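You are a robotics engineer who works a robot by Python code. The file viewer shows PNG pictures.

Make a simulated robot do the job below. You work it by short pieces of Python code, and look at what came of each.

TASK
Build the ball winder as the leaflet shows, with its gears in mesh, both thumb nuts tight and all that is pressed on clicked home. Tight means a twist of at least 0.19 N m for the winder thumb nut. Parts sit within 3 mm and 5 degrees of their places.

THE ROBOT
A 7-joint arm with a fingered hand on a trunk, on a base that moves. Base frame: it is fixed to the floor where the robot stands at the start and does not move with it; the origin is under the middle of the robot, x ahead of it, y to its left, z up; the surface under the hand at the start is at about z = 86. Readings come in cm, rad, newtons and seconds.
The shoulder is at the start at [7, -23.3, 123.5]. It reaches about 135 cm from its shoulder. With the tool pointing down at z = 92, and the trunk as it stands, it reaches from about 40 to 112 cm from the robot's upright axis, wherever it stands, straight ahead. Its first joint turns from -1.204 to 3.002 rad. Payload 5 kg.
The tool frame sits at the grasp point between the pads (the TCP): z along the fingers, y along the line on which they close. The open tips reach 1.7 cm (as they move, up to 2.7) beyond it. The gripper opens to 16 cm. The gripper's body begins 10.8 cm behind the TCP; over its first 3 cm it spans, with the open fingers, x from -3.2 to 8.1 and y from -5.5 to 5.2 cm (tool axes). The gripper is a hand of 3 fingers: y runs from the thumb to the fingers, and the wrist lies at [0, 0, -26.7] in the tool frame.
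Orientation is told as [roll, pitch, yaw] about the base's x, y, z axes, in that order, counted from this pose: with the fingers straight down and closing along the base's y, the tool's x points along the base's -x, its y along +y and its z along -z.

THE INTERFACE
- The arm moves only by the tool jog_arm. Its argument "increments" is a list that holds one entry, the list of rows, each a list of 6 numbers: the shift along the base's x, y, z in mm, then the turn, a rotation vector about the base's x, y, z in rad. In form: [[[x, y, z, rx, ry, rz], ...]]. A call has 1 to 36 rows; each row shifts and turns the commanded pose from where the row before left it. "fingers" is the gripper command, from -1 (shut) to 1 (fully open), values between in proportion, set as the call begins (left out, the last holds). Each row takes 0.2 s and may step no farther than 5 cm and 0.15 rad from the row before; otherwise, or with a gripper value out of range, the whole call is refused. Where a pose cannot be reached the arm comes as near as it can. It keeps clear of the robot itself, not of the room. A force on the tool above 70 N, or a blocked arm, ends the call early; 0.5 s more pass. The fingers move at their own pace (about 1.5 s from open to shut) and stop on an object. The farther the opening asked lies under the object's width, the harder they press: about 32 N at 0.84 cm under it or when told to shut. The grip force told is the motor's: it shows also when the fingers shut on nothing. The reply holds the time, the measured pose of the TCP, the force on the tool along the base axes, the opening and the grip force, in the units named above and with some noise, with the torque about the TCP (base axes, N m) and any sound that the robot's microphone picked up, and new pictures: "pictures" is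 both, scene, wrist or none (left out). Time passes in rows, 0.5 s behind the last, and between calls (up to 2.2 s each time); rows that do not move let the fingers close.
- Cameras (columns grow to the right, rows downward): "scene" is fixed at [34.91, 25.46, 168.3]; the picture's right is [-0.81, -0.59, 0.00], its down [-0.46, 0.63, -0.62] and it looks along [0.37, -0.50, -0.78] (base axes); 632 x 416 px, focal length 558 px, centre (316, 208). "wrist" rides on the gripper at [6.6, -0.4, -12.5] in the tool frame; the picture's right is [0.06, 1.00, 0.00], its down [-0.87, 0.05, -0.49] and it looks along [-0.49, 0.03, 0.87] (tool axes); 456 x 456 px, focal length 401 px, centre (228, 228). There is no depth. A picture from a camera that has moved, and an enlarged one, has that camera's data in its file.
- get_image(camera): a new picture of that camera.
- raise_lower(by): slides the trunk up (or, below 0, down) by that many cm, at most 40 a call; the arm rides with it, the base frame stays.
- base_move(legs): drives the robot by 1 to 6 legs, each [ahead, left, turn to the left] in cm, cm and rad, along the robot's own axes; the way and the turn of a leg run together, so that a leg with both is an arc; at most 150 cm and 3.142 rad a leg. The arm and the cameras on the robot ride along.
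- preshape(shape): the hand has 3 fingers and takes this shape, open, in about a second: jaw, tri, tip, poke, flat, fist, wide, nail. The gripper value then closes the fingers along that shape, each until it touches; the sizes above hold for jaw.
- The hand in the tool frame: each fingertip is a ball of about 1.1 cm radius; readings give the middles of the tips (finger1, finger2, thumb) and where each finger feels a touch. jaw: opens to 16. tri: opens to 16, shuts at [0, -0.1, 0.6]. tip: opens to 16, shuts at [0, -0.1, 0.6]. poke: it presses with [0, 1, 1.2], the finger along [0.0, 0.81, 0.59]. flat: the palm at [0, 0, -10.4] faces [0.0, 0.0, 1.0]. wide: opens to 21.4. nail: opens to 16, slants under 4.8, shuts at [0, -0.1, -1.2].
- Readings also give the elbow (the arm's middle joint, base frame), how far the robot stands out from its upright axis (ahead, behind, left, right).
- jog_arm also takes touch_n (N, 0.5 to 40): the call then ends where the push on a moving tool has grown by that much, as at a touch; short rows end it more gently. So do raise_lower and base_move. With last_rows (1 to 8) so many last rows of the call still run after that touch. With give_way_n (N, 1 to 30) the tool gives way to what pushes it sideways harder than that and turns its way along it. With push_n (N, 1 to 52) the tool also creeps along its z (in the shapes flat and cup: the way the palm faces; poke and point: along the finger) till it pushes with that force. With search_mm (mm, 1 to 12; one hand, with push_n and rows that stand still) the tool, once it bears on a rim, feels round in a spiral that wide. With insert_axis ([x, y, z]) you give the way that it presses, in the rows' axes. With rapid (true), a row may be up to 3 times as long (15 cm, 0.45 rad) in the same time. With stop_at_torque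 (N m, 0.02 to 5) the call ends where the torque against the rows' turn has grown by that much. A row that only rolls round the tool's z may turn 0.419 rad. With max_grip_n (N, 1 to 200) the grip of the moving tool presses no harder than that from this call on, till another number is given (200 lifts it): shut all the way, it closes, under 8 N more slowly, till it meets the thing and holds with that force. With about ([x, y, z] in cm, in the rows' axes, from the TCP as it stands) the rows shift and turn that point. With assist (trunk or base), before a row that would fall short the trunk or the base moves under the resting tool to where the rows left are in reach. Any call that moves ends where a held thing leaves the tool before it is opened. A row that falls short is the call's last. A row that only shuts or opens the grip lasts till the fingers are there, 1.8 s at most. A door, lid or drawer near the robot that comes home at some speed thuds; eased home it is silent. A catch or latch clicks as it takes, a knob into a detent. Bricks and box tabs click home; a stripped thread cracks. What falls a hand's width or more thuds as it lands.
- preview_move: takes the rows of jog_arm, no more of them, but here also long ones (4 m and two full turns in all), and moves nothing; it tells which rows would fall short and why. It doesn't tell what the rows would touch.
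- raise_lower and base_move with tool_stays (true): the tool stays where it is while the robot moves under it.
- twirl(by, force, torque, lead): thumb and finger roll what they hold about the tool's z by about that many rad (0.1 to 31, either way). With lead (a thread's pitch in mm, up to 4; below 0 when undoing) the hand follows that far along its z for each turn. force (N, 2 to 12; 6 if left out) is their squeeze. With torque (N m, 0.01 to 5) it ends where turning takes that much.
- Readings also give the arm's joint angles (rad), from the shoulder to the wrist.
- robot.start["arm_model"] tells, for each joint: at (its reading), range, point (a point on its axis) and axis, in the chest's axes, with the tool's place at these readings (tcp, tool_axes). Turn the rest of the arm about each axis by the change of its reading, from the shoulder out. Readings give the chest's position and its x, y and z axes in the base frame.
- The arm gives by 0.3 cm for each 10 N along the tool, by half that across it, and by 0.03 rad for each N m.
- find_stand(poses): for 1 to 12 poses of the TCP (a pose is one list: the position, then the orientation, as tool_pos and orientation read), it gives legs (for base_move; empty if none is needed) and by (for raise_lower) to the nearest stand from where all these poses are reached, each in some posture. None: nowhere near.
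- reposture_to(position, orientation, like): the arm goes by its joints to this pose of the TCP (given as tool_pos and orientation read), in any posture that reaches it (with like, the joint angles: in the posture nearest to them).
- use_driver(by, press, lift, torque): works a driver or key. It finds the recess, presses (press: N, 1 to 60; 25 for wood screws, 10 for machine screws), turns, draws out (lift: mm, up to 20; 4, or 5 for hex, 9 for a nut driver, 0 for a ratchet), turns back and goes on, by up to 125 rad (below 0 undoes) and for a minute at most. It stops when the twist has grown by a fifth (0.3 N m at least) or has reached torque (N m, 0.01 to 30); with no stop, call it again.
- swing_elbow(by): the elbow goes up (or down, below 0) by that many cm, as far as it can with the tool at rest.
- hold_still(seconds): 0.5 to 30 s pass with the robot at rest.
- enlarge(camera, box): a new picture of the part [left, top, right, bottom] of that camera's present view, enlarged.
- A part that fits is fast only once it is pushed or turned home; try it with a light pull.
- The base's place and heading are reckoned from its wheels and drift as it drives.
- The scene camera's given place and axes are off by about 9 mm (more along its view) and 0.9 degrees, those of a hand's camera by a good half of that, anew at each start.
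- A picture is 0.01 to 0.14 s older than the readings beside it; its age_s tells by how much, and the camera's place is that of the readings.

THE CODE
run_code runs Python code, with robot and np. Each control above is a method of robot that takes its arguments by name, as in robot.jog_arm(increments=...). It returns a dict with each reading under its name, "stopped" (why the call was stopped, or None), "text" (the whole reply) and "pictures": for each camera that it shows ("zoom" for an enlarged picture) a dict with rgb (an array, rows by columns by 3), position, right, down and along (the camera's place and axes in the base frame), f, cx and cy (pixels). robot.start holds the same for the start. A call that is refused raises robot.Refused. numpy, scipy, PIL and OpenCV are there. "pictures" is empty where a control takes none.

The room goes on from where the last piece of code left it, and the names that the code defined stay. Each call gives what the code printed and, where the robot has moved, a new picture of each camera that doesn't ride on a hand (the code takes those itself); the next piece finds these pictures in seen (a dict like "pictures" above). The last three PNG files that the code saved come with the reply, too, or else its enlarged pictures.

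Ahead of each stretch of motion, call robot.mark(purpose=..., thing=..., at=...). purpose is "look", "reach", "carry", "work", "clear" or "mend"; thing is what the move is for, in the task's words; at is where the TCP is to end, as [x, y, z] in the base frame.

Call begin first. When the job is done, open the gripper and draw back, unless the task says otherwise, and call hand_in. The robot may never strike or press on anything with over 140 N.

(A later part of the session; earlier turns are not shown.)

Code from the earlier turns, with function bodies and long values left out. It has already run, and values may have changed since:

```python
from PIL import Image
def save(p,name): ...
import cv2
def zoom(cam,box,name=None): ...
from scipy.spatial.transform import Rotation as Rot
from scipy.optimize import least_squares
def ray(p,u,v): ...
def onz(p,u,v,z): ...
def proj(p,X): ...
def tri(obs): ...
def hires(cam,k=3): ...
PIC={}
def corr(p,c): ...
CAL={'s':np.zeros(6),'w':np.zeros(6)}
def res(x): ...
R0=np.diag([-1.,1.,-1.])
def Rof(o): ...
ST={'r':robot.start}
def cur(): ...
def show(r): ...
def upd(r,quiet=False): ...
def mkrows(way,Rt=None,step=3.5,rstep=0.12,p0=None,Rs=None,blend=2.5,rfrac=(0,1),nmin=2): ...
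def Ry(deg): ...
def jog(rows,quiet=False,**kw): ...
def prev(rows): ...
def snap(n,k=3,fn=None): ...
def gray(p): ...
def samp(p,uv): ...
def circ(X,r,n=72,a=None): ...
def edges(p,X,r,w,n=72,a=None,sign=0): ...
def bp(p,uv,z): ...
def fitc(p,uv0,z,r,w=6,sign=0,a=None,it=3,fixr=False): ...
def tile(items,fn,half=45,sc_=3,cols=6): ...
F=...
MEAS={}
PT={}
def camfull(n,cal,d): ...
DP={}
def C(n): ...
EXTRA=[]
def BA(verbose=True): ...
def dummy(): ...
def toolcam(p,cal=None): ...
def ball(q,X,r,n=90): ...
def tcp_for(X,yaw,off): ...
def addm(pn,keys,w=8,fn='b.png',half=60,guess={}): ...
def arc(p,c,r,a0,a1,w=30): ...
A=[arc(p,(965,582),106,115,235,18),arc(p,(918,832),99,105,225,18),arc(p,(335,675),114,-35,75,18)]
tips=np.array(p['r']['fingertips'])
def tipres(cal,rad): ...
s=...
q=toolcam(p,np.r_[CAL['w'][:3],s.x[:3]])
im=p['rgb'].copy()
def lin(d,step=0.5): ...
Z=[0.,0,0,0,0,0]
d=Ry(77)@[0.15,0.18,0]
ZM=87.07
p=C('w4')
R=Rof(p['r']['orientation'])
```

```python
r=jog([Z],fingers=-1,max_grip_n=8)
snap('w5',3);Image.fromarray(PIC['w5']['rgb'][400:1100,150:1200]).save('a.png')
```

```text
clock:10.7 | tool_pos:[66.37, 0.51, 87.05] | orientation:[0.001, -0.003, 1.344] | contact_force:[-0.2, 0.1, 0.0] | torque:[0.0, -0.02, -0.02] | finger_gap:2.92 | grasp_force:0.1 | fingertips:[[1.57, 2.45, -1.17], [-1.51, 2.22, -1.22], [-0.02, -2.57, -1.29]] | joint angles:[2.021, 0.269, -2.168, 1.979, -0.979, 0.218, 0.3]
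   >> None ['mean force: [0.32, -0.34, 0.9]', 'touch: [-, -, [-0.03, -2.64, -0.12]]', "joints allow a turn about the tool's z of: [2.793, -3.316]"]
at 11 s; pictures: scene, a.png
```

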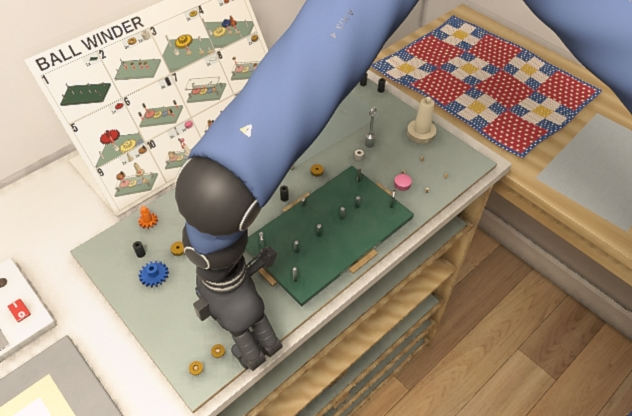

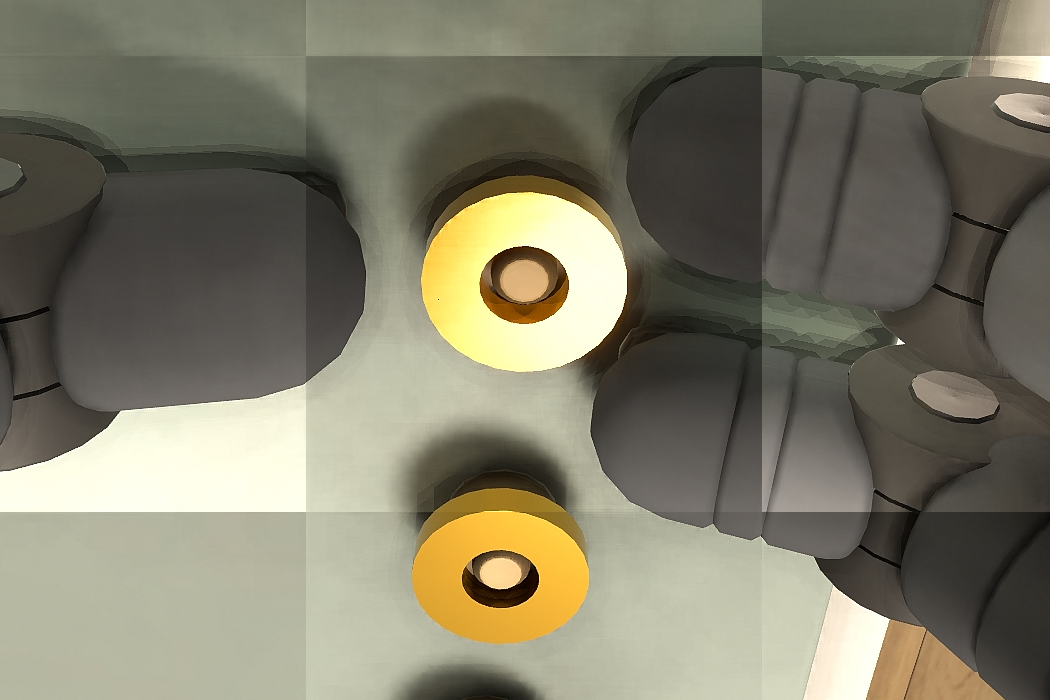

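```python
r=jog([Z]*5)
snap('w5',3);Image.fromarray(PIC['w5']['rgb'][400:1100,150:1200]).save('a.png')
```

```text
clock:12.3 | tool_pos:[66.36, 0.51, 87.01] | orientation:[0.001, -0.003, 1.344] | contact_force:[-0.3, 1.0, -0.3] | torque:[0.02, 0.03, 0.03] | finger_gap:0.85 | grasp_force:8.2 | fingertips:[[1.49, 1.36, -1.16], [-1.52, 1.24, -1.18], [-0.04, -1.72, -1.36]] | joint angles:[2.019, 0.269, -2.168, 1.979, -0.979, 0.218, 0.3]
   >> None ['mean force: [-0.17, -0.05, 1.3]', 'touch: [[0.99, 0.73, -1.23], [-0.91, 0.68, -1.32], [-0.06, -0.82, -1.42]]', "joints allow a turn about the tool's z of: [2.793, -3.316]"]
at 12 s; pictures: scene, a.png
```

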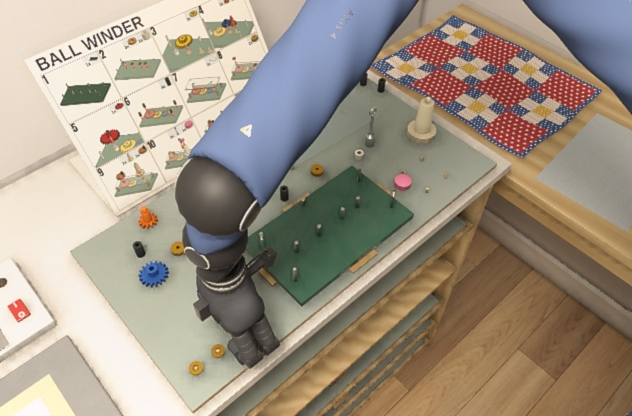

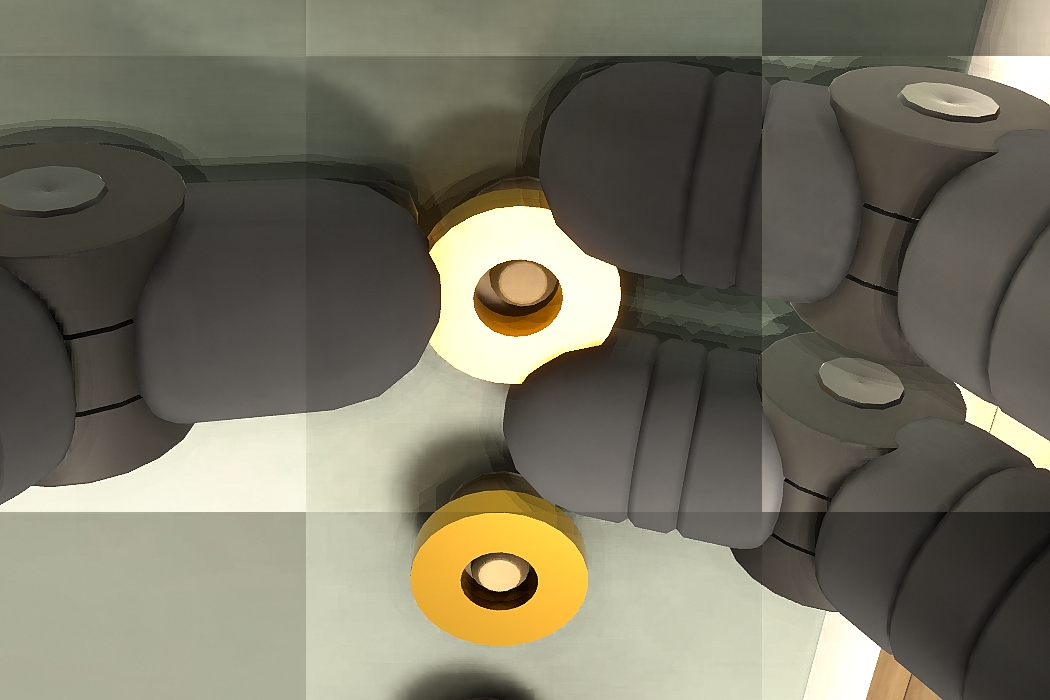

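```python
t=tcp_for(PT['ax2'],77,[0,0.2,0]);t[2]=91.6
robot.mark(purpose='carry',thing='first brass washer',at=[t[0],t[1],88.6])
p0,_=cur()
rows=lin([0,0,1.6],0.8)+mkrows([[p0[0],p0[1],95.5],[t[0],t[1],95.5],t],p0=p0+[0,0,1.6],blend=3)
r=jog(rows)
snap('w6',3,'a.png');
```

```text
clock:15.4 | tool_pos:[66.73, -22.07, 91.71] | orientation:[0.001, -0.001, 1.343] | contact_force:[-0.6, -0.3, -0.3] | torque:[-0.04, 0.03, 0.02] | finger_gap:0.79 | grasp_force:7.5 | fingertips:[[1.49, 1.36, -1.16], [-1.52, 1.24, -1.18], [-0.04, -1.72, -1.36]] | joint angles:[2.089, 0.693, -2.183, 2.084, -1.154, 0.213, -0.031]
   >> None ['touch: [[1.0, 0.72, -1.15], [-0.85, 0.7, -1.15], [-0.18, -0.75, -1.3]]', "joints allow a turn about the tool's z of: [2.967, -2.967]"]
at 15 s; pictures: scene, a.png
```

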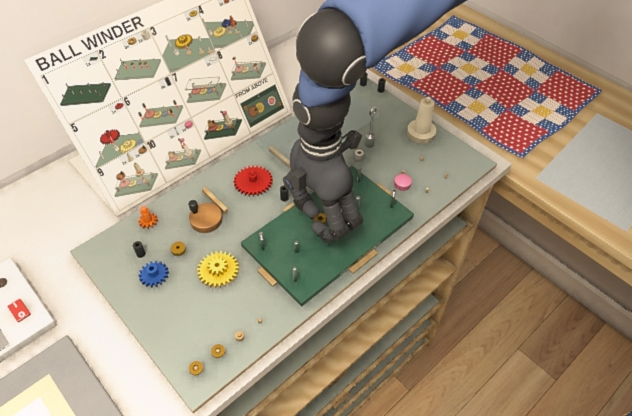

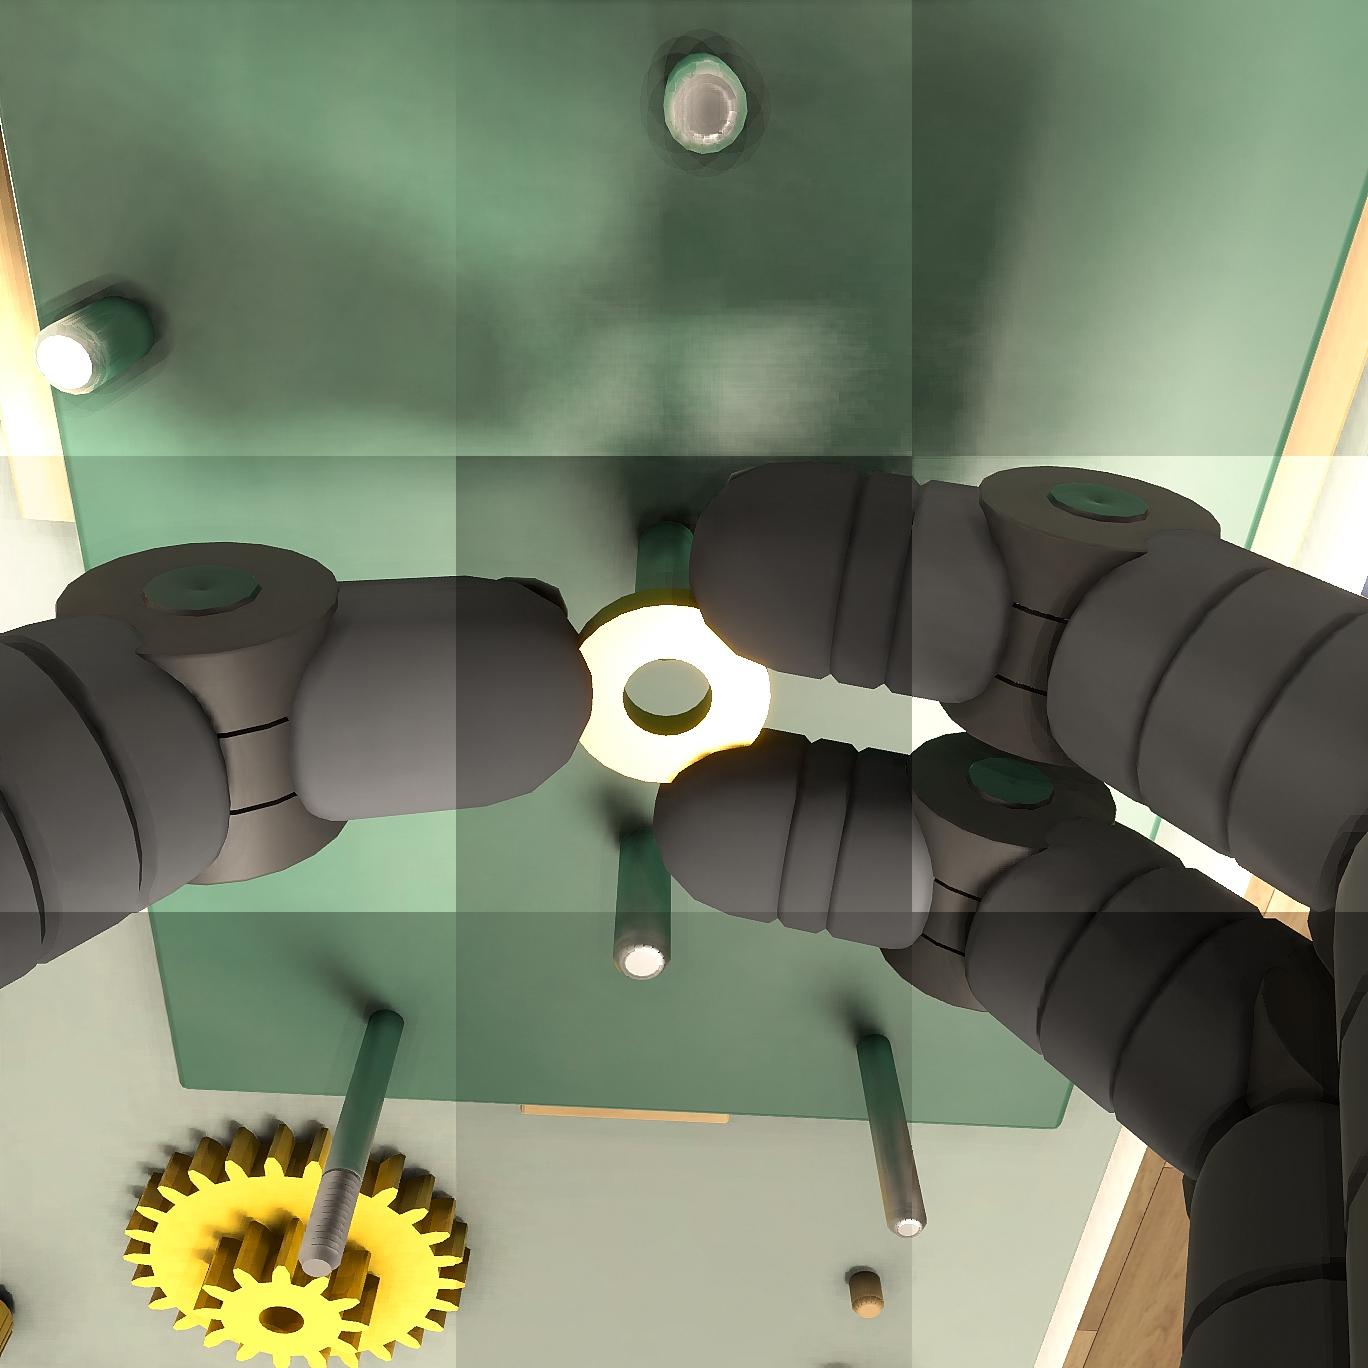

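```python
for k in ['ax1','ax2','ax3','ax4','gpin']:F[k]=(F[k][0],0.26,-1)
addm('w6',['ax1','ax3','gpin','pBL','pFL','yel'],guess={'ax1':(644,961),'ax3':(707,109),'gpin':(62,362),'pBL':(318,1266),'pFL':(908,1227),'yel':(282,1319)},w=4)
BA(False)
def axis_frame(t):
    return Rot.from_rotvec([t[0],t[1],0]).as_matrix()
def fit3(p,X0,circs,w=6,tilt0=(0,0),tsig=0.05,zsig=1.0,fn=None,half=130,gmin=6,it=4,fs=0.5):
    """circs: (radius, dz, sign, [angles deg]) about one axis; returns centre, tilt"""
    x=np.r_[X0,tilt0].astype(float);H,W=p['rgb'].shape[:2]
    def pts(x,r,dz,a): return x[:3]+(circ([0,0,dz],r,a=a))@axis_frame(x[3:5]).T
    for k in range(it):
        ww=w if k==0 else max(2.5,w/2**k);data=[]
        for c in circs:
            r,dz,sg=c[:3];a=np.radians(c[3] if len(c)>3 else np.arange(0,360,4.))
            E=proj(p,pts(x,r,dz,a));T=proj(p,pts(x,r,dz,a+0.01))-E;T/=np.linalg.norm(T,axis=1)[:,None]
            N=np.stack([T[:,1],-T[:,0]],1);N*=np.sign(((proj(p,pts(x,r*1.01,dz,a))-E)*N).sum(1))[:,None]
            t=np.arange(-ww,ww+.01,0.2);uv=E[:,None]+N[:,None]*t[None,:,None];D=np.gradient(samp(p,uv),axis=1)/0.2
            G=np.linalg.norm(D,axis=2) if sg==0 else sg*D.sum(2)
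            i=G.argmax(1);ok=(i>0)&(i<len(t)-1)&(G.max(1)>gmin)
            data.append((r,dz,a[ok],N[ok],uv[np.arange(len(i)),i][ok]))
        def res(x): return np.r_[np.concatenate([((proj(p,pts(x,r,dz,a))-U)*N).sum(1) for r,dz,a,N,U in data]),(x[3:5]-tilt0)/tsig,(x[2]-X0[2])/zsig]
        s=least_squares(res,x,loss='cauchy',f_scale=fs);x=s.x
    if fn: tile([(p,proj(p,x[:3]),[proj(p,pts(x,r,dz,a[::2])) for r,dz,a,N,U in data],'')],fn,half=half,sc_=2)
    print('fit3',x[:3],'tilt deg',np.degrees(x[3:5]).round(1),'med',np.median(np.abs(s.fun)).round(2),'n',len(s.fun))
    return x[:3],x[3:5]
def intool(p,X): return Rof(p['r']['orientation']).T@(X-p['r']['tool_pos'])
p=C('w6');X0=onz(p,667,697,91.71+1.3)
Xw,tl=fit3(p,X0,[(1.05,0,-1),(0.45,0,1)],fn='a.png')
print('in tool',intool(p,Xw),'pin-washer',PT['ax2']-Xw,DP['w6'])
for k in ['ax1','ax2','ax3','ax4','pBL','pFL']:print(k,PT[k],{pn:round(float(np.linalg.norm(proj(C(pn),PT[k])-MEAS[(kk,pn)][0])),1) for kk,pn in MEAS if kk==k})
```

```text
ax1 r 0.274 e 0.49 at [ 67.775 -16.833  91.151] d [-0.014  0.165]
ax3 r 0.239 e 0.42 at [ 65.414 -27.246  91.15 ] d [-0.009  0.184]
gpin r 0.302 e 0.17 at [ 72.96  -25.71   89.999] d [0.012 0.2  ]
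pBL r 0.202 e 0.23 at [ 72.87 -13.8   93.15] d [0.033 0.235]
pFL r 0.189 e 0.5 at [ 64.58  -11.891  92.121] d [0.011 0.249]
yel r 0.447 e 0.18 at [76.952 -6.602 88.96 ] d [0.036 0.284]
cost 27.3 n 186 cal w [0.0014, 0.0118, -0.0098, 0.2042, 0.2164, 0.7239] sd [0.002 0.002 0.002 0.058 0.087 0.084]
fit3 [ 66.494 -22.183  93.086] tilt deg [-0.7 -1.1] med 0.3 n 143
in tool [ 0.162  0.206 -1.376] pin-washer [ 0.044  0.304 -1.945] [-0.     0.     0.     0.004 -0.055  0.017]
ax1 [ 67.661 -16.944  91.138] {'w0': 0.9, 'w1': 0.7, 's1': 0.5, 'w6': 1.4}
ax2 [ 66.538 -21.879  91.141] {'w0': 0.8, 'w1': 0.5, 's1': 0.4}
ax3 [ 65.311 -27.322  91.141] {'w0': 0.6, 's1': 0.1, 'w6': 0.5}
ax4 [ 64.463 -31.059  91.137] {'w0': 0.0, 's1': 0.1}
pBL [ 72.688 -13.987  93.15 ] {'w0': 0.0, 'w1': 0.5, 's1': 0.1, 'w6': 0.2}
pFL [ 64.46  -12.104  92.127] {'w0': 0.3, 'w1': 0.8, 'w2': 0.3, 's1': 0.3, 'w6': 0.9}
at 15 s; pictures: b.png, a.png
```

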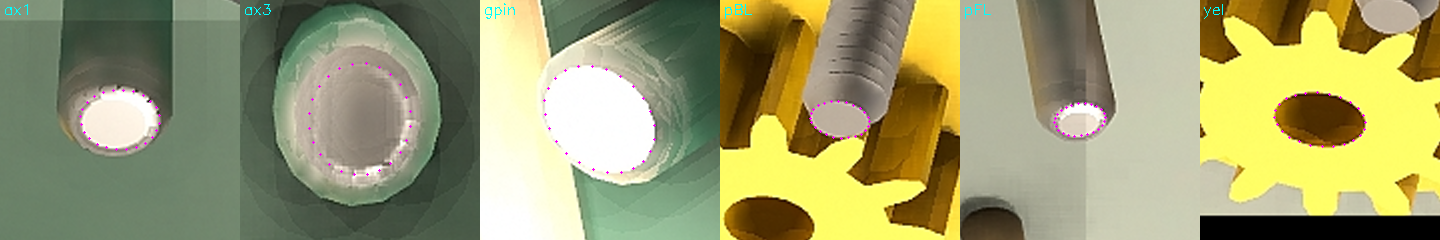

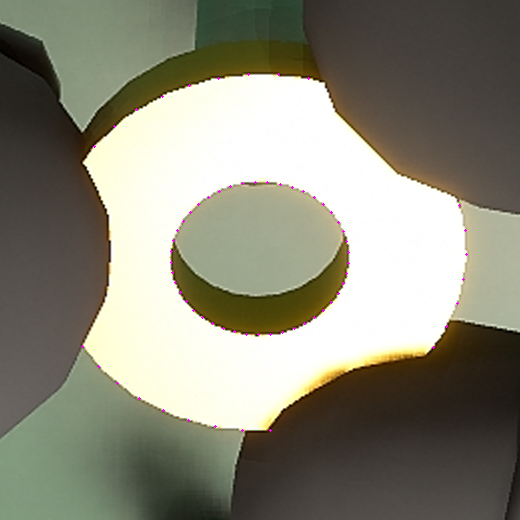

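```python
print(proj(p,PT['ax2']+Ry(77)@[-0.32,0,0.04]))
d=PT['ax2']-Xw
r=jog(lin([d[0],d[1],-0.9],0.5)+lin([0,0,-(91.71-0.9-88.5)],0.3),touch_n=3)
def crop(n,fn='a.png',box=(300,400,1050,1000)): Image.fromarray(PIC[n]['rgb'][box[1]:box[3],box[0]:box[2]]).save(fn)
snap('w7',3);crop('w7')
```

```text
[666.587 659.201]
clock:17.2 | tool_pos:[66.95, -21.75, 90.12] | orientation:[-0.001, -0.003, 1.343] | contact_force:[-0.3, 0.4, 0.5] | torque:[0.01, 0.03, 0.0] | finger_gap:0.79 | grasp_force:7.9 | fingertips:[[1.47, 1.27, -1.22], [-1.52, 1.24, -1.18], [0.03, -1.68, -1.3]] | joint angles:[2.061, 0.686, -2.183, 2.075, -1.143, 0.187, -0.028]
   >> stopped in row 6: the force on the tool changed by as much as was asked; the commanded pose now lies on the row's line, as far along as the tool got ['touch: [[1.02, 0.65, -1.24], [-0.82, 0.64, -1.33], [-0.07, -0.81, -1.32]]', "joints allow a turn about the tool's z of: [2.967, -2.967]", "stopped in row 6: the force on the tool changed by as much as was asked; the commanded pose now lies on the row's line, as far along as the tool got"]
at 17 s; pictures: scene, a.png
```

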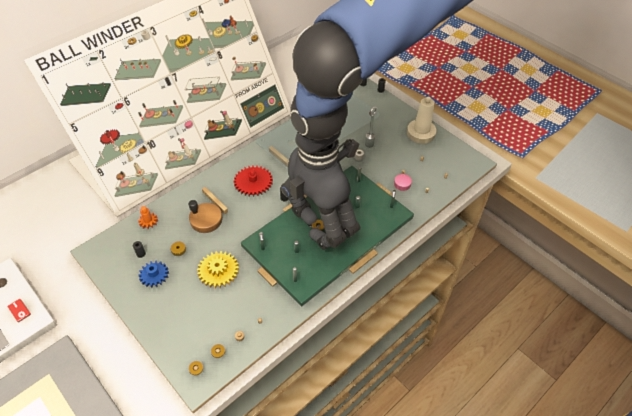

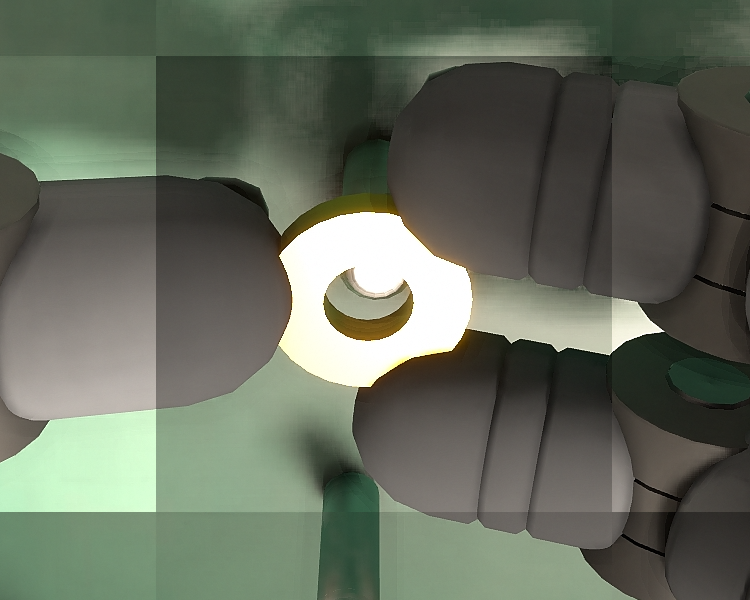

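```python
def locate(pn,keys,w=12,guess={},fn='b.png'):
    """pose of one hand picture from known landmarks (no full fit)"""
    p=C(pn);obs=[];items=[]
    for k in keys:
        z,r,sg=F[k];uv=guess[k] if k in guess else proj(p,PT[k])
        H,W=p['rgb'].shape[:2]
        if not(20<uv[0]<W-20 and 20<uv[1]<H-20):continue
        best=None
        for du in (-w*0.7,0,w*0.7):
            for dv in (-w*0.7,0,w*0.7):
                try:X,rr,e,c=fitc(p,np.array(uv)+[du,dv],PT[k][2],r,w=6,sign=sg)
                except Exception: continue
                g=edges(p,X,rr,2,sign=sg)[1];scv=np.percentile(g,30)*len(g)/72 if len(g)>20 else 0
                if abs(rr/r-1)<0.3 and (best is None or scv>best[0]):best=(scv,X,rr,e,c)
        if best is None:continue
        _,X,rr,e,c=best;obs.append((k,c,e));items.append((p,c,[proj(p,circ(X,rr,24))],f'{k} {rr:.2f} {e:.1f}'))
    def res(d):
        q=camfull(pn,CAL['w'],d)
        return np.r_[d/[.002,.002,.002,.08,.08,.06],np.concatenate([(proj(q,PT[k])-c)/(0.7+2*e) for k,c,e in obs])]
    s=least_squares(res,np.zeros(6),loss='cauchy',f_scale=2);DP[pn]=s.x;q=C(pn)
    print('locate',pn,s.x.round(3),{k:round(float(np.linalg.norm(proj(q,PT[k])-c)),1) for k,c,e in obs})
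    for k,c,e in obs:
        if np.linalg.norm(proj(q,PT[k])-c)<3.5:MEAS[(k,pn)]=(c,e)
    if fn:tile(items,fn,half=45,sc_=2,cols=8)
    return q
F['pBL']=(93.1,.2,0);F['pFL']=(92.1,.18,-1)
p=locate('w7',['ax1','ax3','gpin','pBL','pFL','yel'])
Xw,tl=fit3(p,onz(p,668,703,90.12+1.38),[(1.05,0,-1),(0.45,0,1),(0.45,-0.4,0,np.arange(20,150,4.))],fn='a.png',tsig=0.1)
print('in tool',intool(p,Xw),'pin-washer',PT['ax2']-(Xw-axis_frame(tl)[:,2]*0.4),proj(p,PT['ax2']))
```

```text
locate w7 [ 0.    -0.    -0.     0.046  0.018  0.133] {'ax1': 2.0, 'ax3': 0.6, 'pFL': 0.6}
fit3 [ 66.656 -21.794  91.564] tilt deg [-2.  -0.7] med 0.3 n 161
in tool [ 0.105  0.274 -1.445] pin-washer [-0.124 -0.071 -0.024] [678.722 674.822]
at 17 s; pictures: b.png, a.png
```

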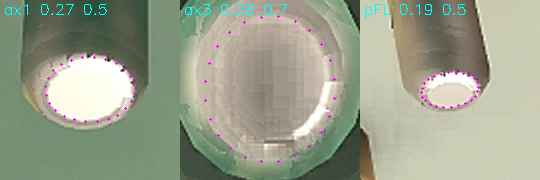

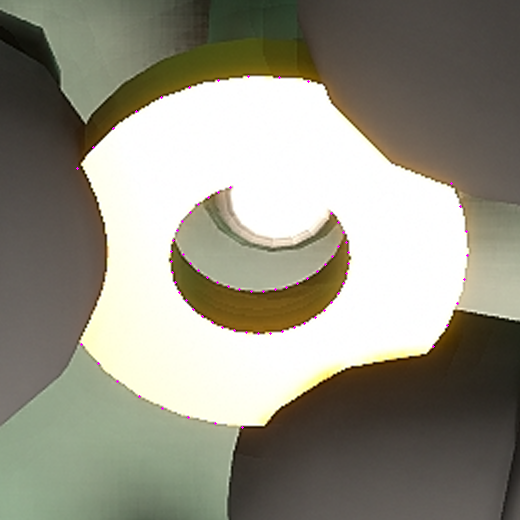

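```python
r=jog(lin([-0.14,-0.09,0.0])+[Z]+lin([0,0,-1.62],0.25),touch_n=4)
snap('w8',3);crop('w8')
```

```text
clock:19.4 | tool_pos:[66.71, -21.92, 88.3] | orientation:[0.001, -0.001, 1.343] | contact_force:[-0.4, -0.3, 0.8] | torque:[-0.01, 0.05, 0.0] | finger_gap:0.68 | grasp_force:6.6 | fingertips:[[1.47, 1.27, -1.22], [-1.52, 1.24, -1.18], [0.01, -1.79, -1.29]] | joint angles:[2.037, 0.688, -2.189, 2.077, -1.134, 0.162, -0.03]
   >> None ['touch: [[1.09, 0.81, -0.96], [-0.88, 0.6, -1.25], [-0.08, -0.88, -1.25]]', "joints allow a turn about the tool's z of: [2.967, -2.967]"]
at 19 s; pictures: scene, a.png
```

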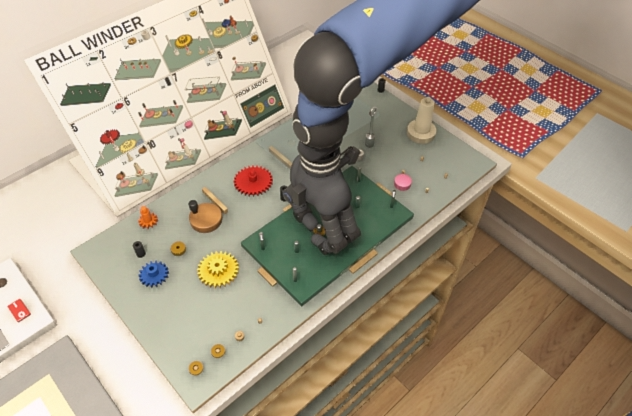

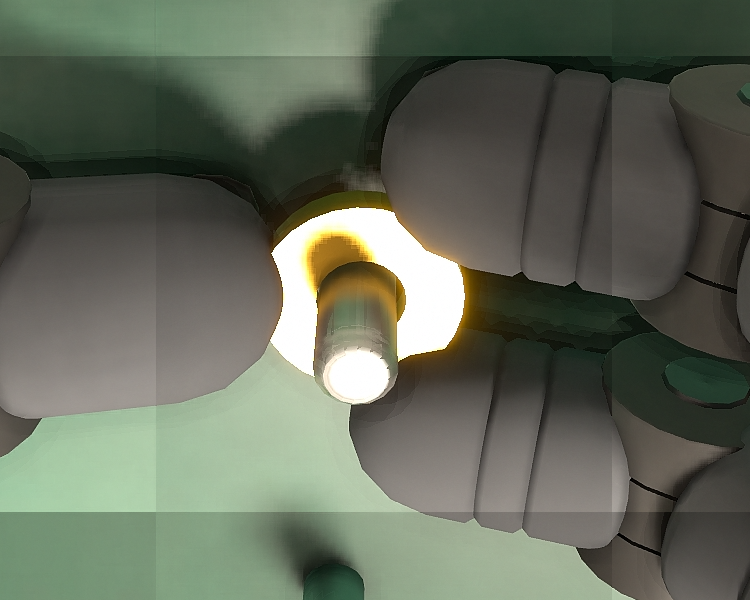

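```python
locate('w8',['ax1','ax2','ax3','pFL'],fn=None)
CMD={'p':np.array([66.77,-21.92,88.35]),'R':Rof([0.0005,-0.002,1.343])}
ERR=[]
def cur(): return CMD['p'].copy(),CMD['R'].copy()
def meas():
    r=ST['r'];return np.array(r['tool_pos'],float),Rof(r['orientation'])
def jog(rows,quiet=False,**kw):
    r=robot.jog_arm(increments=[rows],**kw);upd(r,quiet)
    A=np.array(rows);mp,mR=meas()
    P=CMD['p']+np.vstack([np.zeros(3),np.cumsum(A[:,:3],0)/10]);Rs=[CMD['R']]
    for a in A:Rs.append(Rot.from_rotvec(a[3:]).as_matrix()@Rs[-1])
    if r['stopped'] or any(k in kw for k in ('push_n','give_way_n','search_mm','about')):
        if r['stopped'] and not any(k in kw for k in ('push_n','give_way_n','search_mm','about','last_rows','stop_at_torque')):
            best=None
            for i in range(len(A)):
                d=P[i+1]-P[i];t=np.clip((mp-P[i])@d/max(d@d,1e-12),0,1);q=P[i]+t*d;e=np.linalg.norm(q-mp)
                if best is None or e<best[0]:best=(e,q,Rot.from_rotvec(A[i,3:]*t).as_matrix()@Rs[i])
            CMD['p'],CMD['R']=best[1],best[2]
        else: CMD['p'],CMD['R']=mp,mR
    else: CMD['p'],CMD['R']=P[-1],Rs[-1]
    e=mp-CMD['p'];er=Rot.from_matrix(mR@CMD['R'].T).as_rotvec();ERR.append((r['clock'],e,er))
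    print('   meas-cmd',e.round(2),er.round(3))
    return r
def show(r):
    keys=['clock','tool_pos','orientation','contact_force','torque','finger_gap','grasp_force','joint angles']
    print(' | '.join(f"{k}:{r.get(k)}" for k in keys))
    known=set(keys)|{'fingertips','shape','elbow','trunk travel left (down, up)','robot x, y, heading','stands out','chest position','chest axes',"joints allow a turn about the tool's z of"}
    ex=[l for l in r['text'].split('\n') if l.split(':')[0] not in known]
    if ex: print('   >>',ex)
def gap(g): return float(np.clip(g/8-1,-1,1))
def hop(t,ztop,Rt=None,slow=1.2,up=0,blend=3,via=[],**kw):
    """up, over and down to t; the last 'slow' cm straight down and gently"""
    p0,_=cur();t=np.array(t,float);pre=[]
    if up: pre=lin([0,0,up],0.8);p0=p0+[0,0,up]
    rows=mkrows([[p0[0],p0[1],ztop]]+list(via)+[[t[0],t[1],ztop],t+[0,0,slow]],Rt,p0=p0,blend=blend,rfrac=kw.pop('rfrac',(0.15,0.85)),**kw)
    return pre+rows+(lin([0,0,-slow],0.4) if slow else [])
robot.mark(purpose='clear',thing='first brass washer',at=[66.77,-21.9,88.35])
jog([Z],fingers=gap(3.0))
t=tcp_for(PT['w2'],77,[0.05,0.2,0]);t[2]=87.15
robot.mark(purpose='reach',thing='second brass washer',at=list(t))
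jog(hop(t,95.5,Ry(77)))
snap('w9',3);crop('w9')
```

```text
locate w8 [ 0.     0.    -0.001  0.08  -0.07   0.002] {'ax1': 1.5, 'ax2': 0.9, 'ax3': 1.3}
clock:21.1 | tool_pos:[66.72, -21.93, 88.3] | orientation:[-0.001, -0.003, 1.343] | contact_force:[0.1, -0.8, -0.2] | torque:[-0.03, 0.02, 0.0] | finger_gap:3.22 | grasp_force:7.9 | joint angles:[2.037, 0.688, -2.189, 2.077, -1.134, 0.161, -0.03]
   >> ['mean force: [-0.37, 0.24, 1.15]']
   meas-cmd [-0.05 -0.01 -0.05] [ 0.001 -0.002 -0.   ]
clock:24.8 | tool_pos:[67.07, 4.51, 87.36] | orientation:[0.001, -0.001, 1.343] | contact_force:[-0.9, -0.1, 0.1] | torque:[0.0, 0.01, 0.02] | finger_gap:2.97 | grasp_force:0.0 | joint angles:[1.932, 0.246, -2.039, 1.913, -1.105, 0.204, 0.29]
   meas-cmd [-0.02  0.19  0.21] [ 0.001  0.001 -0.001]
at 25 s; pictures: scene, a.png
```

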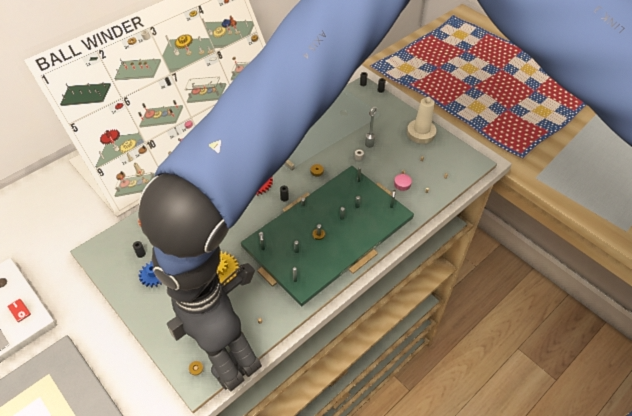

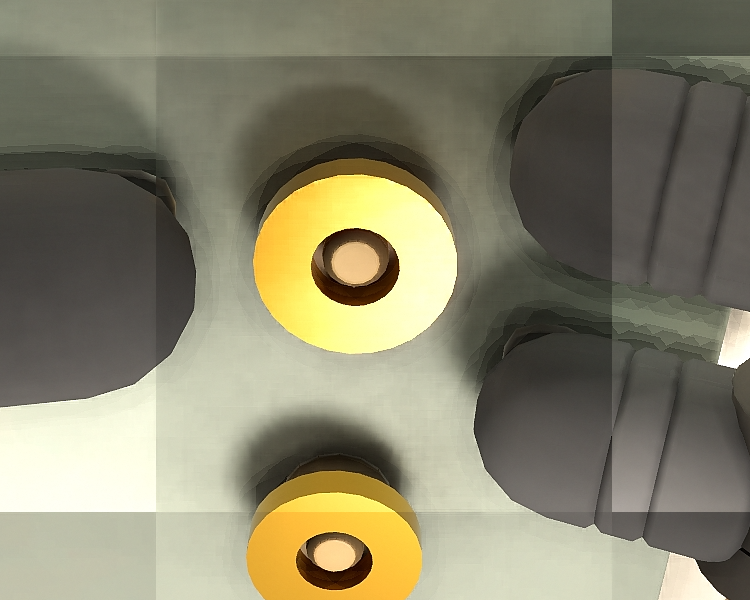

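```python
def tc(pn):
    """camera of that picture expressed in a tool-fixed frame with z up (x,y as base at yaw 0)"""
    q=toolcam(PIC[pn]);gray(PIC[pn]);q['g']=PIC[pn]['g']
    for a in ['position','right','down','along']:q[a]=R0@q[a]
    return q
def held(pn,z0,circs,uv=None,xy=(0.12,0.22),**kw):
    q=tc(pn);X0=onz(q,*uv,-z0) if uv is not None else R0@np.array([xy[0],xy[1],z0])
    X,tl=fit3(q,X0,circs,**kw);return R0@X,R0@axis_frame(tl)[:,2]
WC=[(1.05,0,-1),(0.45,0,1)]
Xt,ax=held('w9',-0.97,[(1.05,0,0),(0.45,0,1)],uv=(655,665),tsig=0.005);print(Xt)
d=Ry(77)@(Xt-[0.14,0.2,-1.27]);print(d)
assert np.linalg.norm(d)<0.6
jog(lin(d,0.25)+[Z]*4,fingers=-1,max_grip_n=10)
snap('w10',3);crop('w10')
```

```text
fit3 [-0.198  0.045  1.094] tilt deg [-0.  0.] med 0.31 n 183
[ 0.198  0.045 -1.094]
[ 0.138 -0.092 -0.176]
clock:26.3 | tool_pos:[67.16, 4.35, 87.18] | orientation:[-0.001, -0.003, 1.343] | contact_force:[-0.2, -0.1, 0.6] | torque:[-0.02, -0.02, 0.04] | finger_gap:0.88 | grasp_force:7.1 | joint angles:[1.929, 0.248, -2.04, 1.911, -1.103, 0.201, 0.286]
   >> ['mean force: [-0.38, 0.16, 0.25]', 'touch: [[0.91, 0.88, -1.06], [-0.55, 0.7, -1.05], [0.18, -0.88, -1.36]]']
   meas-cmd [-0.06  0.12  0.21] [ 0.003 -0.002 -0.001]
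at 26 s; pictures: scene, a.png
```

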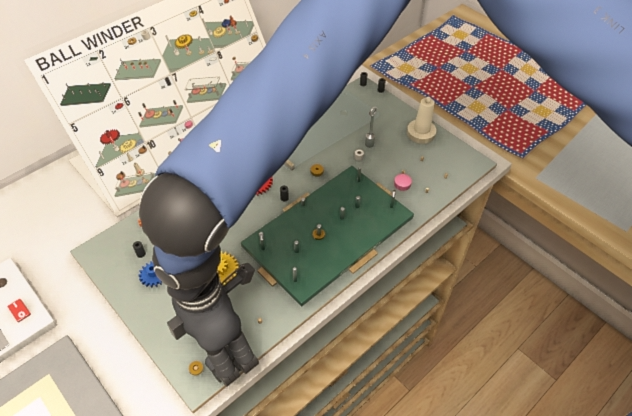

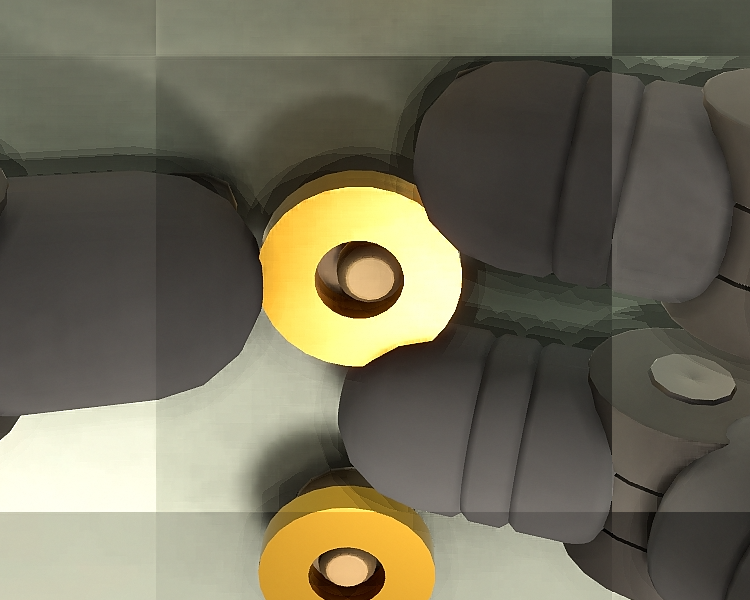

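```python
t=tcp_for(PT['ax3'],77,[0.16,0.18,0]);t[2]=90.75
robot.mark(purpose='carry',thing='second brass washer',at=[t[0],t[1],88.5])
jog(hop(t,95.5,Ry(77),up=0.8,slow=1.6))
snap('w11',3,'c.png')
p=locate('w11',['ax1','ax2','ax4','gpin','pBL','pFL'])
def aim(pn,key,z0,circs,depth,uv=None,xy=(0.15,0.2),**kw):
    """offset from the held part's lower hole mouth to the pin"""
    Xt,axt=held(pn,z0,circs,uv=uv,xy=xy,**kw)
    p=C(pn);q=toolcam(PIC[pn]);Mw=np.stack([p['right'],p['down'],p['along']],1);Mt=np.stack([q['right'],q['down'],q['along']],1)
    Rw=Mw@Mt.T;X=p['position']+Rw@(Xt-q['position']);a=Rw@axt
    B=X-a*depth;P=PT[key] if isinstance(key,str) else np.asarray(key)
    print('in tool',Xt,'axis',a,'bottom',B,'pin-bottom',P-B)
    return P-B,a
d,a=aim('w11','ax3',-1.25,WC,0.4,w=14,fn='a.png')
```

```text
clock:30.4 | tool_pos:[65.61, -27.12, 90.9] | orientation:[0.001, -0.003, 1.343] | contact_force:[-0.1, -0.2, -0.5] | torque:[-0.02, 0.01, 0.02] | finger_gap:0.65 | grasp_force:7.5 | joint angles:[2.094, 0.787, -2.206, 2.107, -1.176, 0.183, -0.103]
   >> ['touch: [[0.82, 1.12, -1.26], [-0.68, 0.68, -1.15], [0.12, -0.86, -1.28]]']
   meas-cmd [0.09 0.09 0.15] [ 0.003  0.    -0.001]
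locate w11 [ 0.     0.     0.002 -0.004  0.036  0.01 ] {'ax1': 1.0, 'ax2': 2.7, 'ax4': 1.0, 'gpin': 5.9}
fit3 [-0.177  0.155  1.32 ] tilt deg [-1.9  0.2] med 0.3 n 138
in tool [ 0.177  0.155 -1.32 ] axis [-0.031  0.009  0.999] bottom [ 65.25  -27.358  91.772] pin-bottom [ 0.061  0.036 -0.631]
at 30 s; pictures: scene, c.png, b.png, a.png
```

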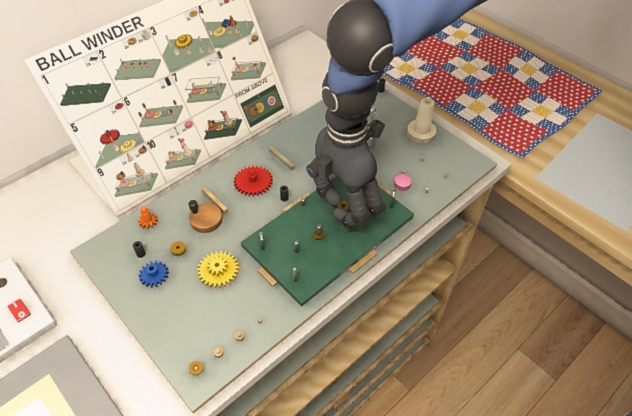

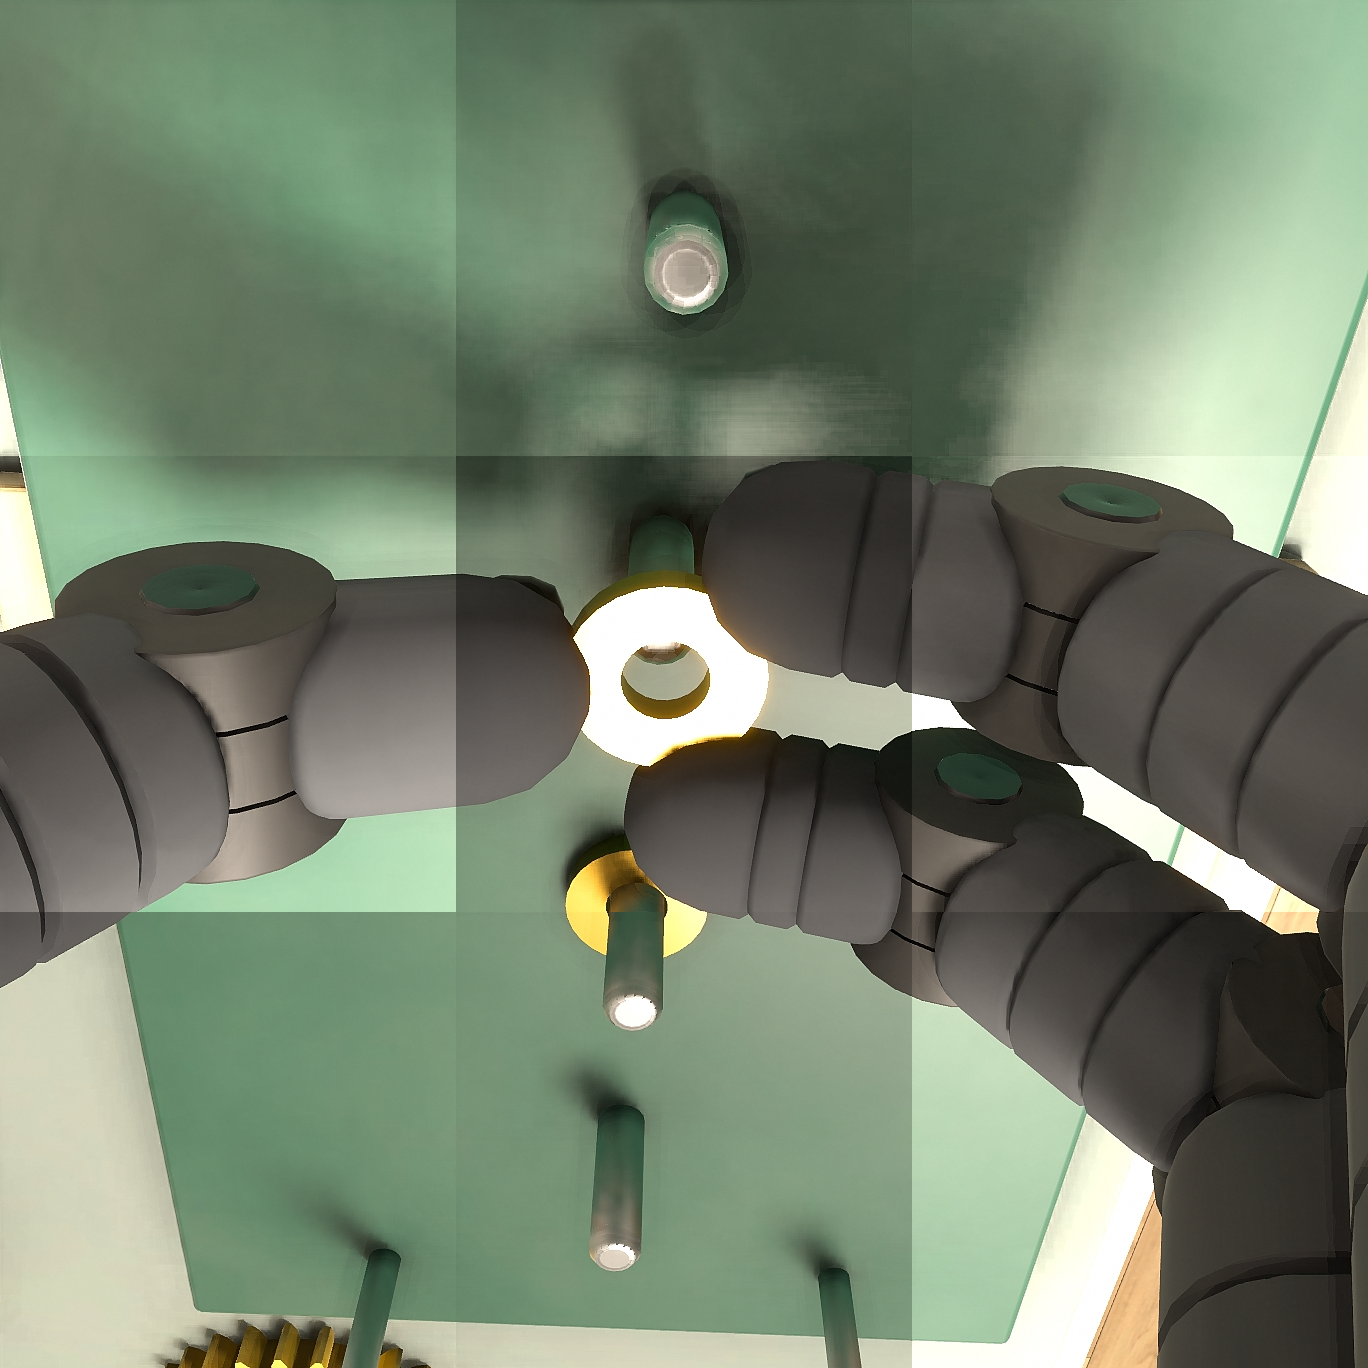

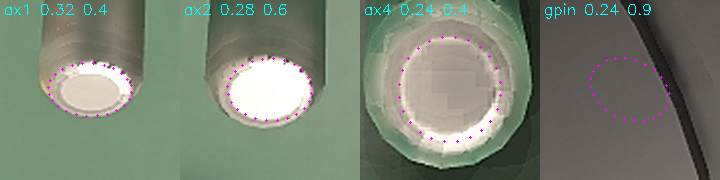

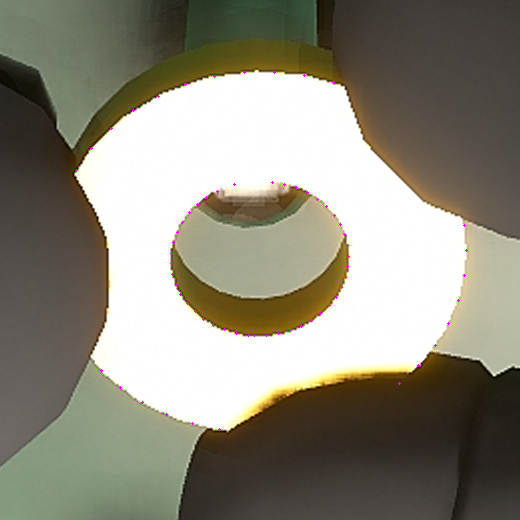

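```python
r=jog(lin([d[0]*0.8,d[1]*0.8,-0.3])+lin([0,0,-2.1],0.3),touch_n=5)
def quick(fn='a.png',box=(100,130,350,330)):
    return zoom('wrist',box,fn)
quick();
```

```text
clock:32.3 | tool_pos:[65.5, -27.24, 88.56] | orientation:[-0.001, -0.003, 1.343] | contact_force:[0.2, 0.1, 0.4] | torque:[-0.04, 0.01, -0.03] | finger_gap:0.65 | grasp_force:6.9 | joint angles:[2.068, 0.782, -2.224, 2.1, -1.152, 0.154, -0.106]
   >> ['touch: [[0.72, 1.01, -1.23], [-0.69, 0.74, -1.12], [0.2, -0.77, -1.32]]']
   meas-cmd [-0.07 -0.06  0.21] [ 0.003 -0.002 -0.001]
at 32 s; pictures: scene, a.png
```

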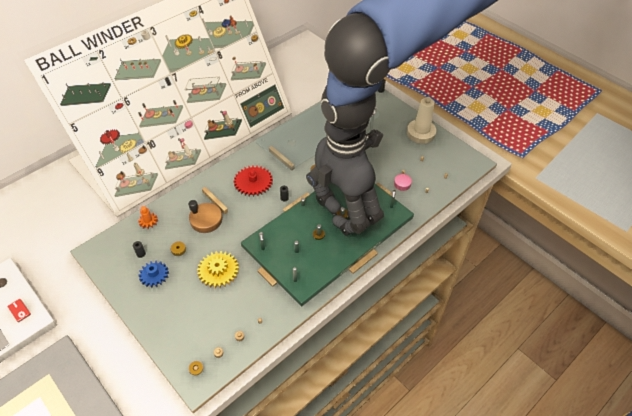

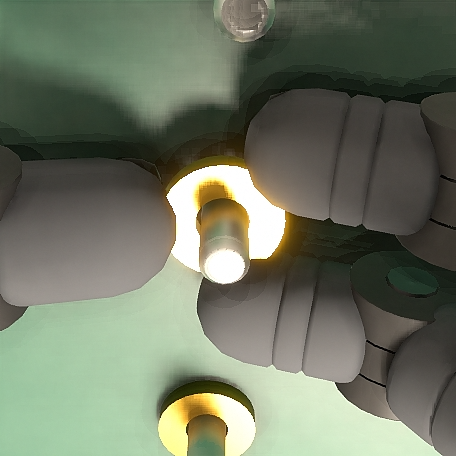

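```python
robot.mark(purpose='clear',thing='second brass washer',at=list(CMD['p']))
jog([Z],fingers=gap(3.0),quiet=True)
t=tcp_for(PT['w3'],77,[0.14,0.2,0])+[0.05,-0.14,0];t[2]=87.0
robot.mark(purpose='reach',thing='third brass washer',at=list(t))
jog(hop(t,95.5,Ry(77)))
snap('w12',3);crop('w12')
Xt,ax=held('w12',-1.2,[(1.05,0,0),(0.45,0,1)],xy=(0.14,0.2),tsig=0.005,w=14);print(Xt)
```

```text
meas-cmd [-0.07 -0.06  0.26] [ 0.003 -0.002 -0.001]
clock:37.9 | tool_pos:[68.12, 8.22, 87.14] | orientation:[-0.001, -0.001, 1.343] | contact_force:[-0.8, -0.7, -0.8] | torque:[0.03, -0.01, -0.01] | finger_gap:3.04 | grasp_force:0.0 | joint angles:[1.922, 0.182, -2.028, 1.85, -1.103, 0.222, 0.298]
   meas-cmd [0.07 0.04 0.14] [ 0.001 -0.001 -0.001]
fit3 [0.028 0.127 1.22 ] tilt deg [-0.  0.] med 0.33 n 183
[-0.028  0.127 -1.22 ]
at 38 s; pictures: scene, a.png
```

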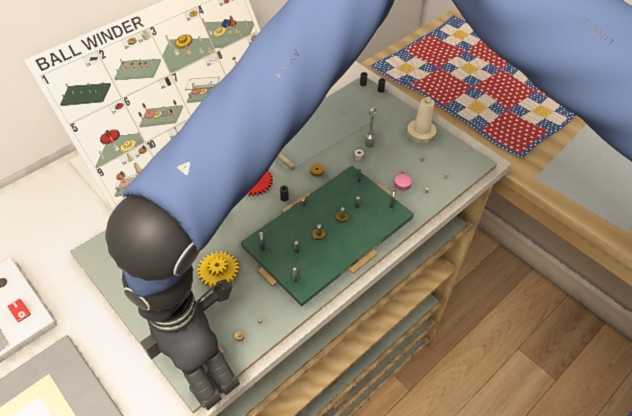

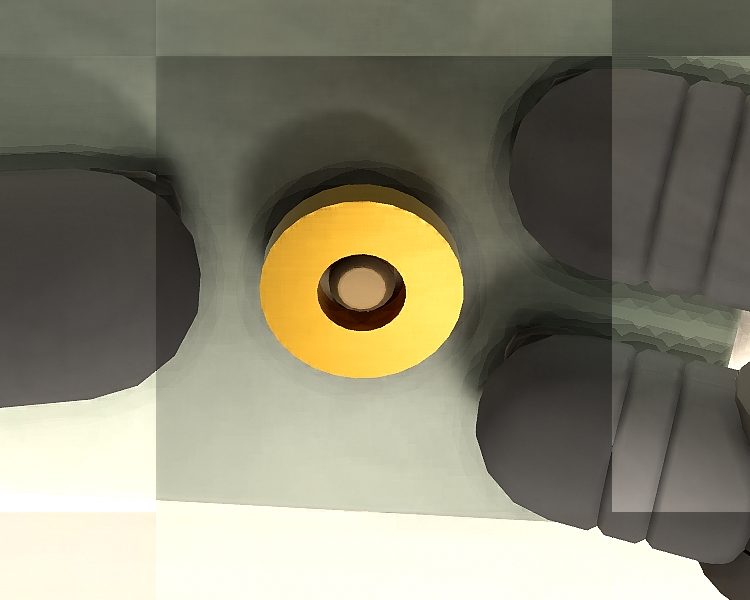

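```python
r=jog([Z]*5,fingers=-1,max_grip_n=10)
assert 0.5<r['finger_gap']<1.1 and r['grasp_force']>4
t=tcp_for(PT['ax4'],77,[0.05,0.18,0]);t[2]=90.7
robot.mark(purpose='carry',thing='third brass washer',at=[t[0],t[1],88.5])
jog(hop(t,95.5,Ry(77),up=0.8,slow=1.6))
snap('w13',3)
p=locate('w13',['ax1','ax2','ax3','gpin'])
d,a=aim('w13','ax4',-1.3,WC,0.4,w=14,fn='a.png',xy=(0.05,0.18))
```

```text
clock:40.1 | tool_pos:[68.1, 8.23, 87.18] | orientation:[-0.001, -0.003, 1.343] | contact_force:[0.3, -0.5, 0.0] | torque:[0.02, 0.02, 0.01] | finger_gap:0.79 | grasp_force:7.4 | joint angles:[1.922, 0.183, -2.028, 1.85, -1.103, 0.222, 0.298]
   >> ['mean force: [0.13, 0.02, 0.37]', 'touch: [[0.79, 0.96, -1.12], [-0.82, 0.89, -1.21], [0.07, -0.84, -1.16]]']
   meas-cmd [0.05 0.05 0.18] [ 0.003 -0.002 -0.001]
clock:44.8 | tool_pos:[64.61, -30.94, 90.94] | orientation:[-0.001, -0.003, 1.343] | contact_force:[0.0, 1.1, -0.2] | torque:[0.04, 0.01, 0.0] | finger_gap:0.62 | grasp_force:6.6 | joint angles:[2.117, 0.857, -2.234, 2.117, -1.194, 0.175, -0.168]
   >> ['touch: [[0.77, 0.6, -0.97], [-0.94, 0.62, -1.0], [0.26, -0.7, -0.27]]']
   meas-cmd [-0.04  0.11  0.24] [ 0.003 -0.002 -0.001]
locate w13 [-0.001  0.001 -0.001  0.077 -0.139 -0.009] {'ax2': 2.4, 'ax3': 2.5, 'gpin': 3.4}
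fit3 [0.068 0.084 0.863] tilt deg [21.3  0.1] med 0.3 n 93
in tool [-0.068  0.084 -0.863] axis [ 0.357 -0.083  0.931] bottom [ 64.448 -30.971  91.285] pin-bottom [ 0.015 -0.088 -0.148]
at 45 s; pictures: scene, b.png, a.png
```

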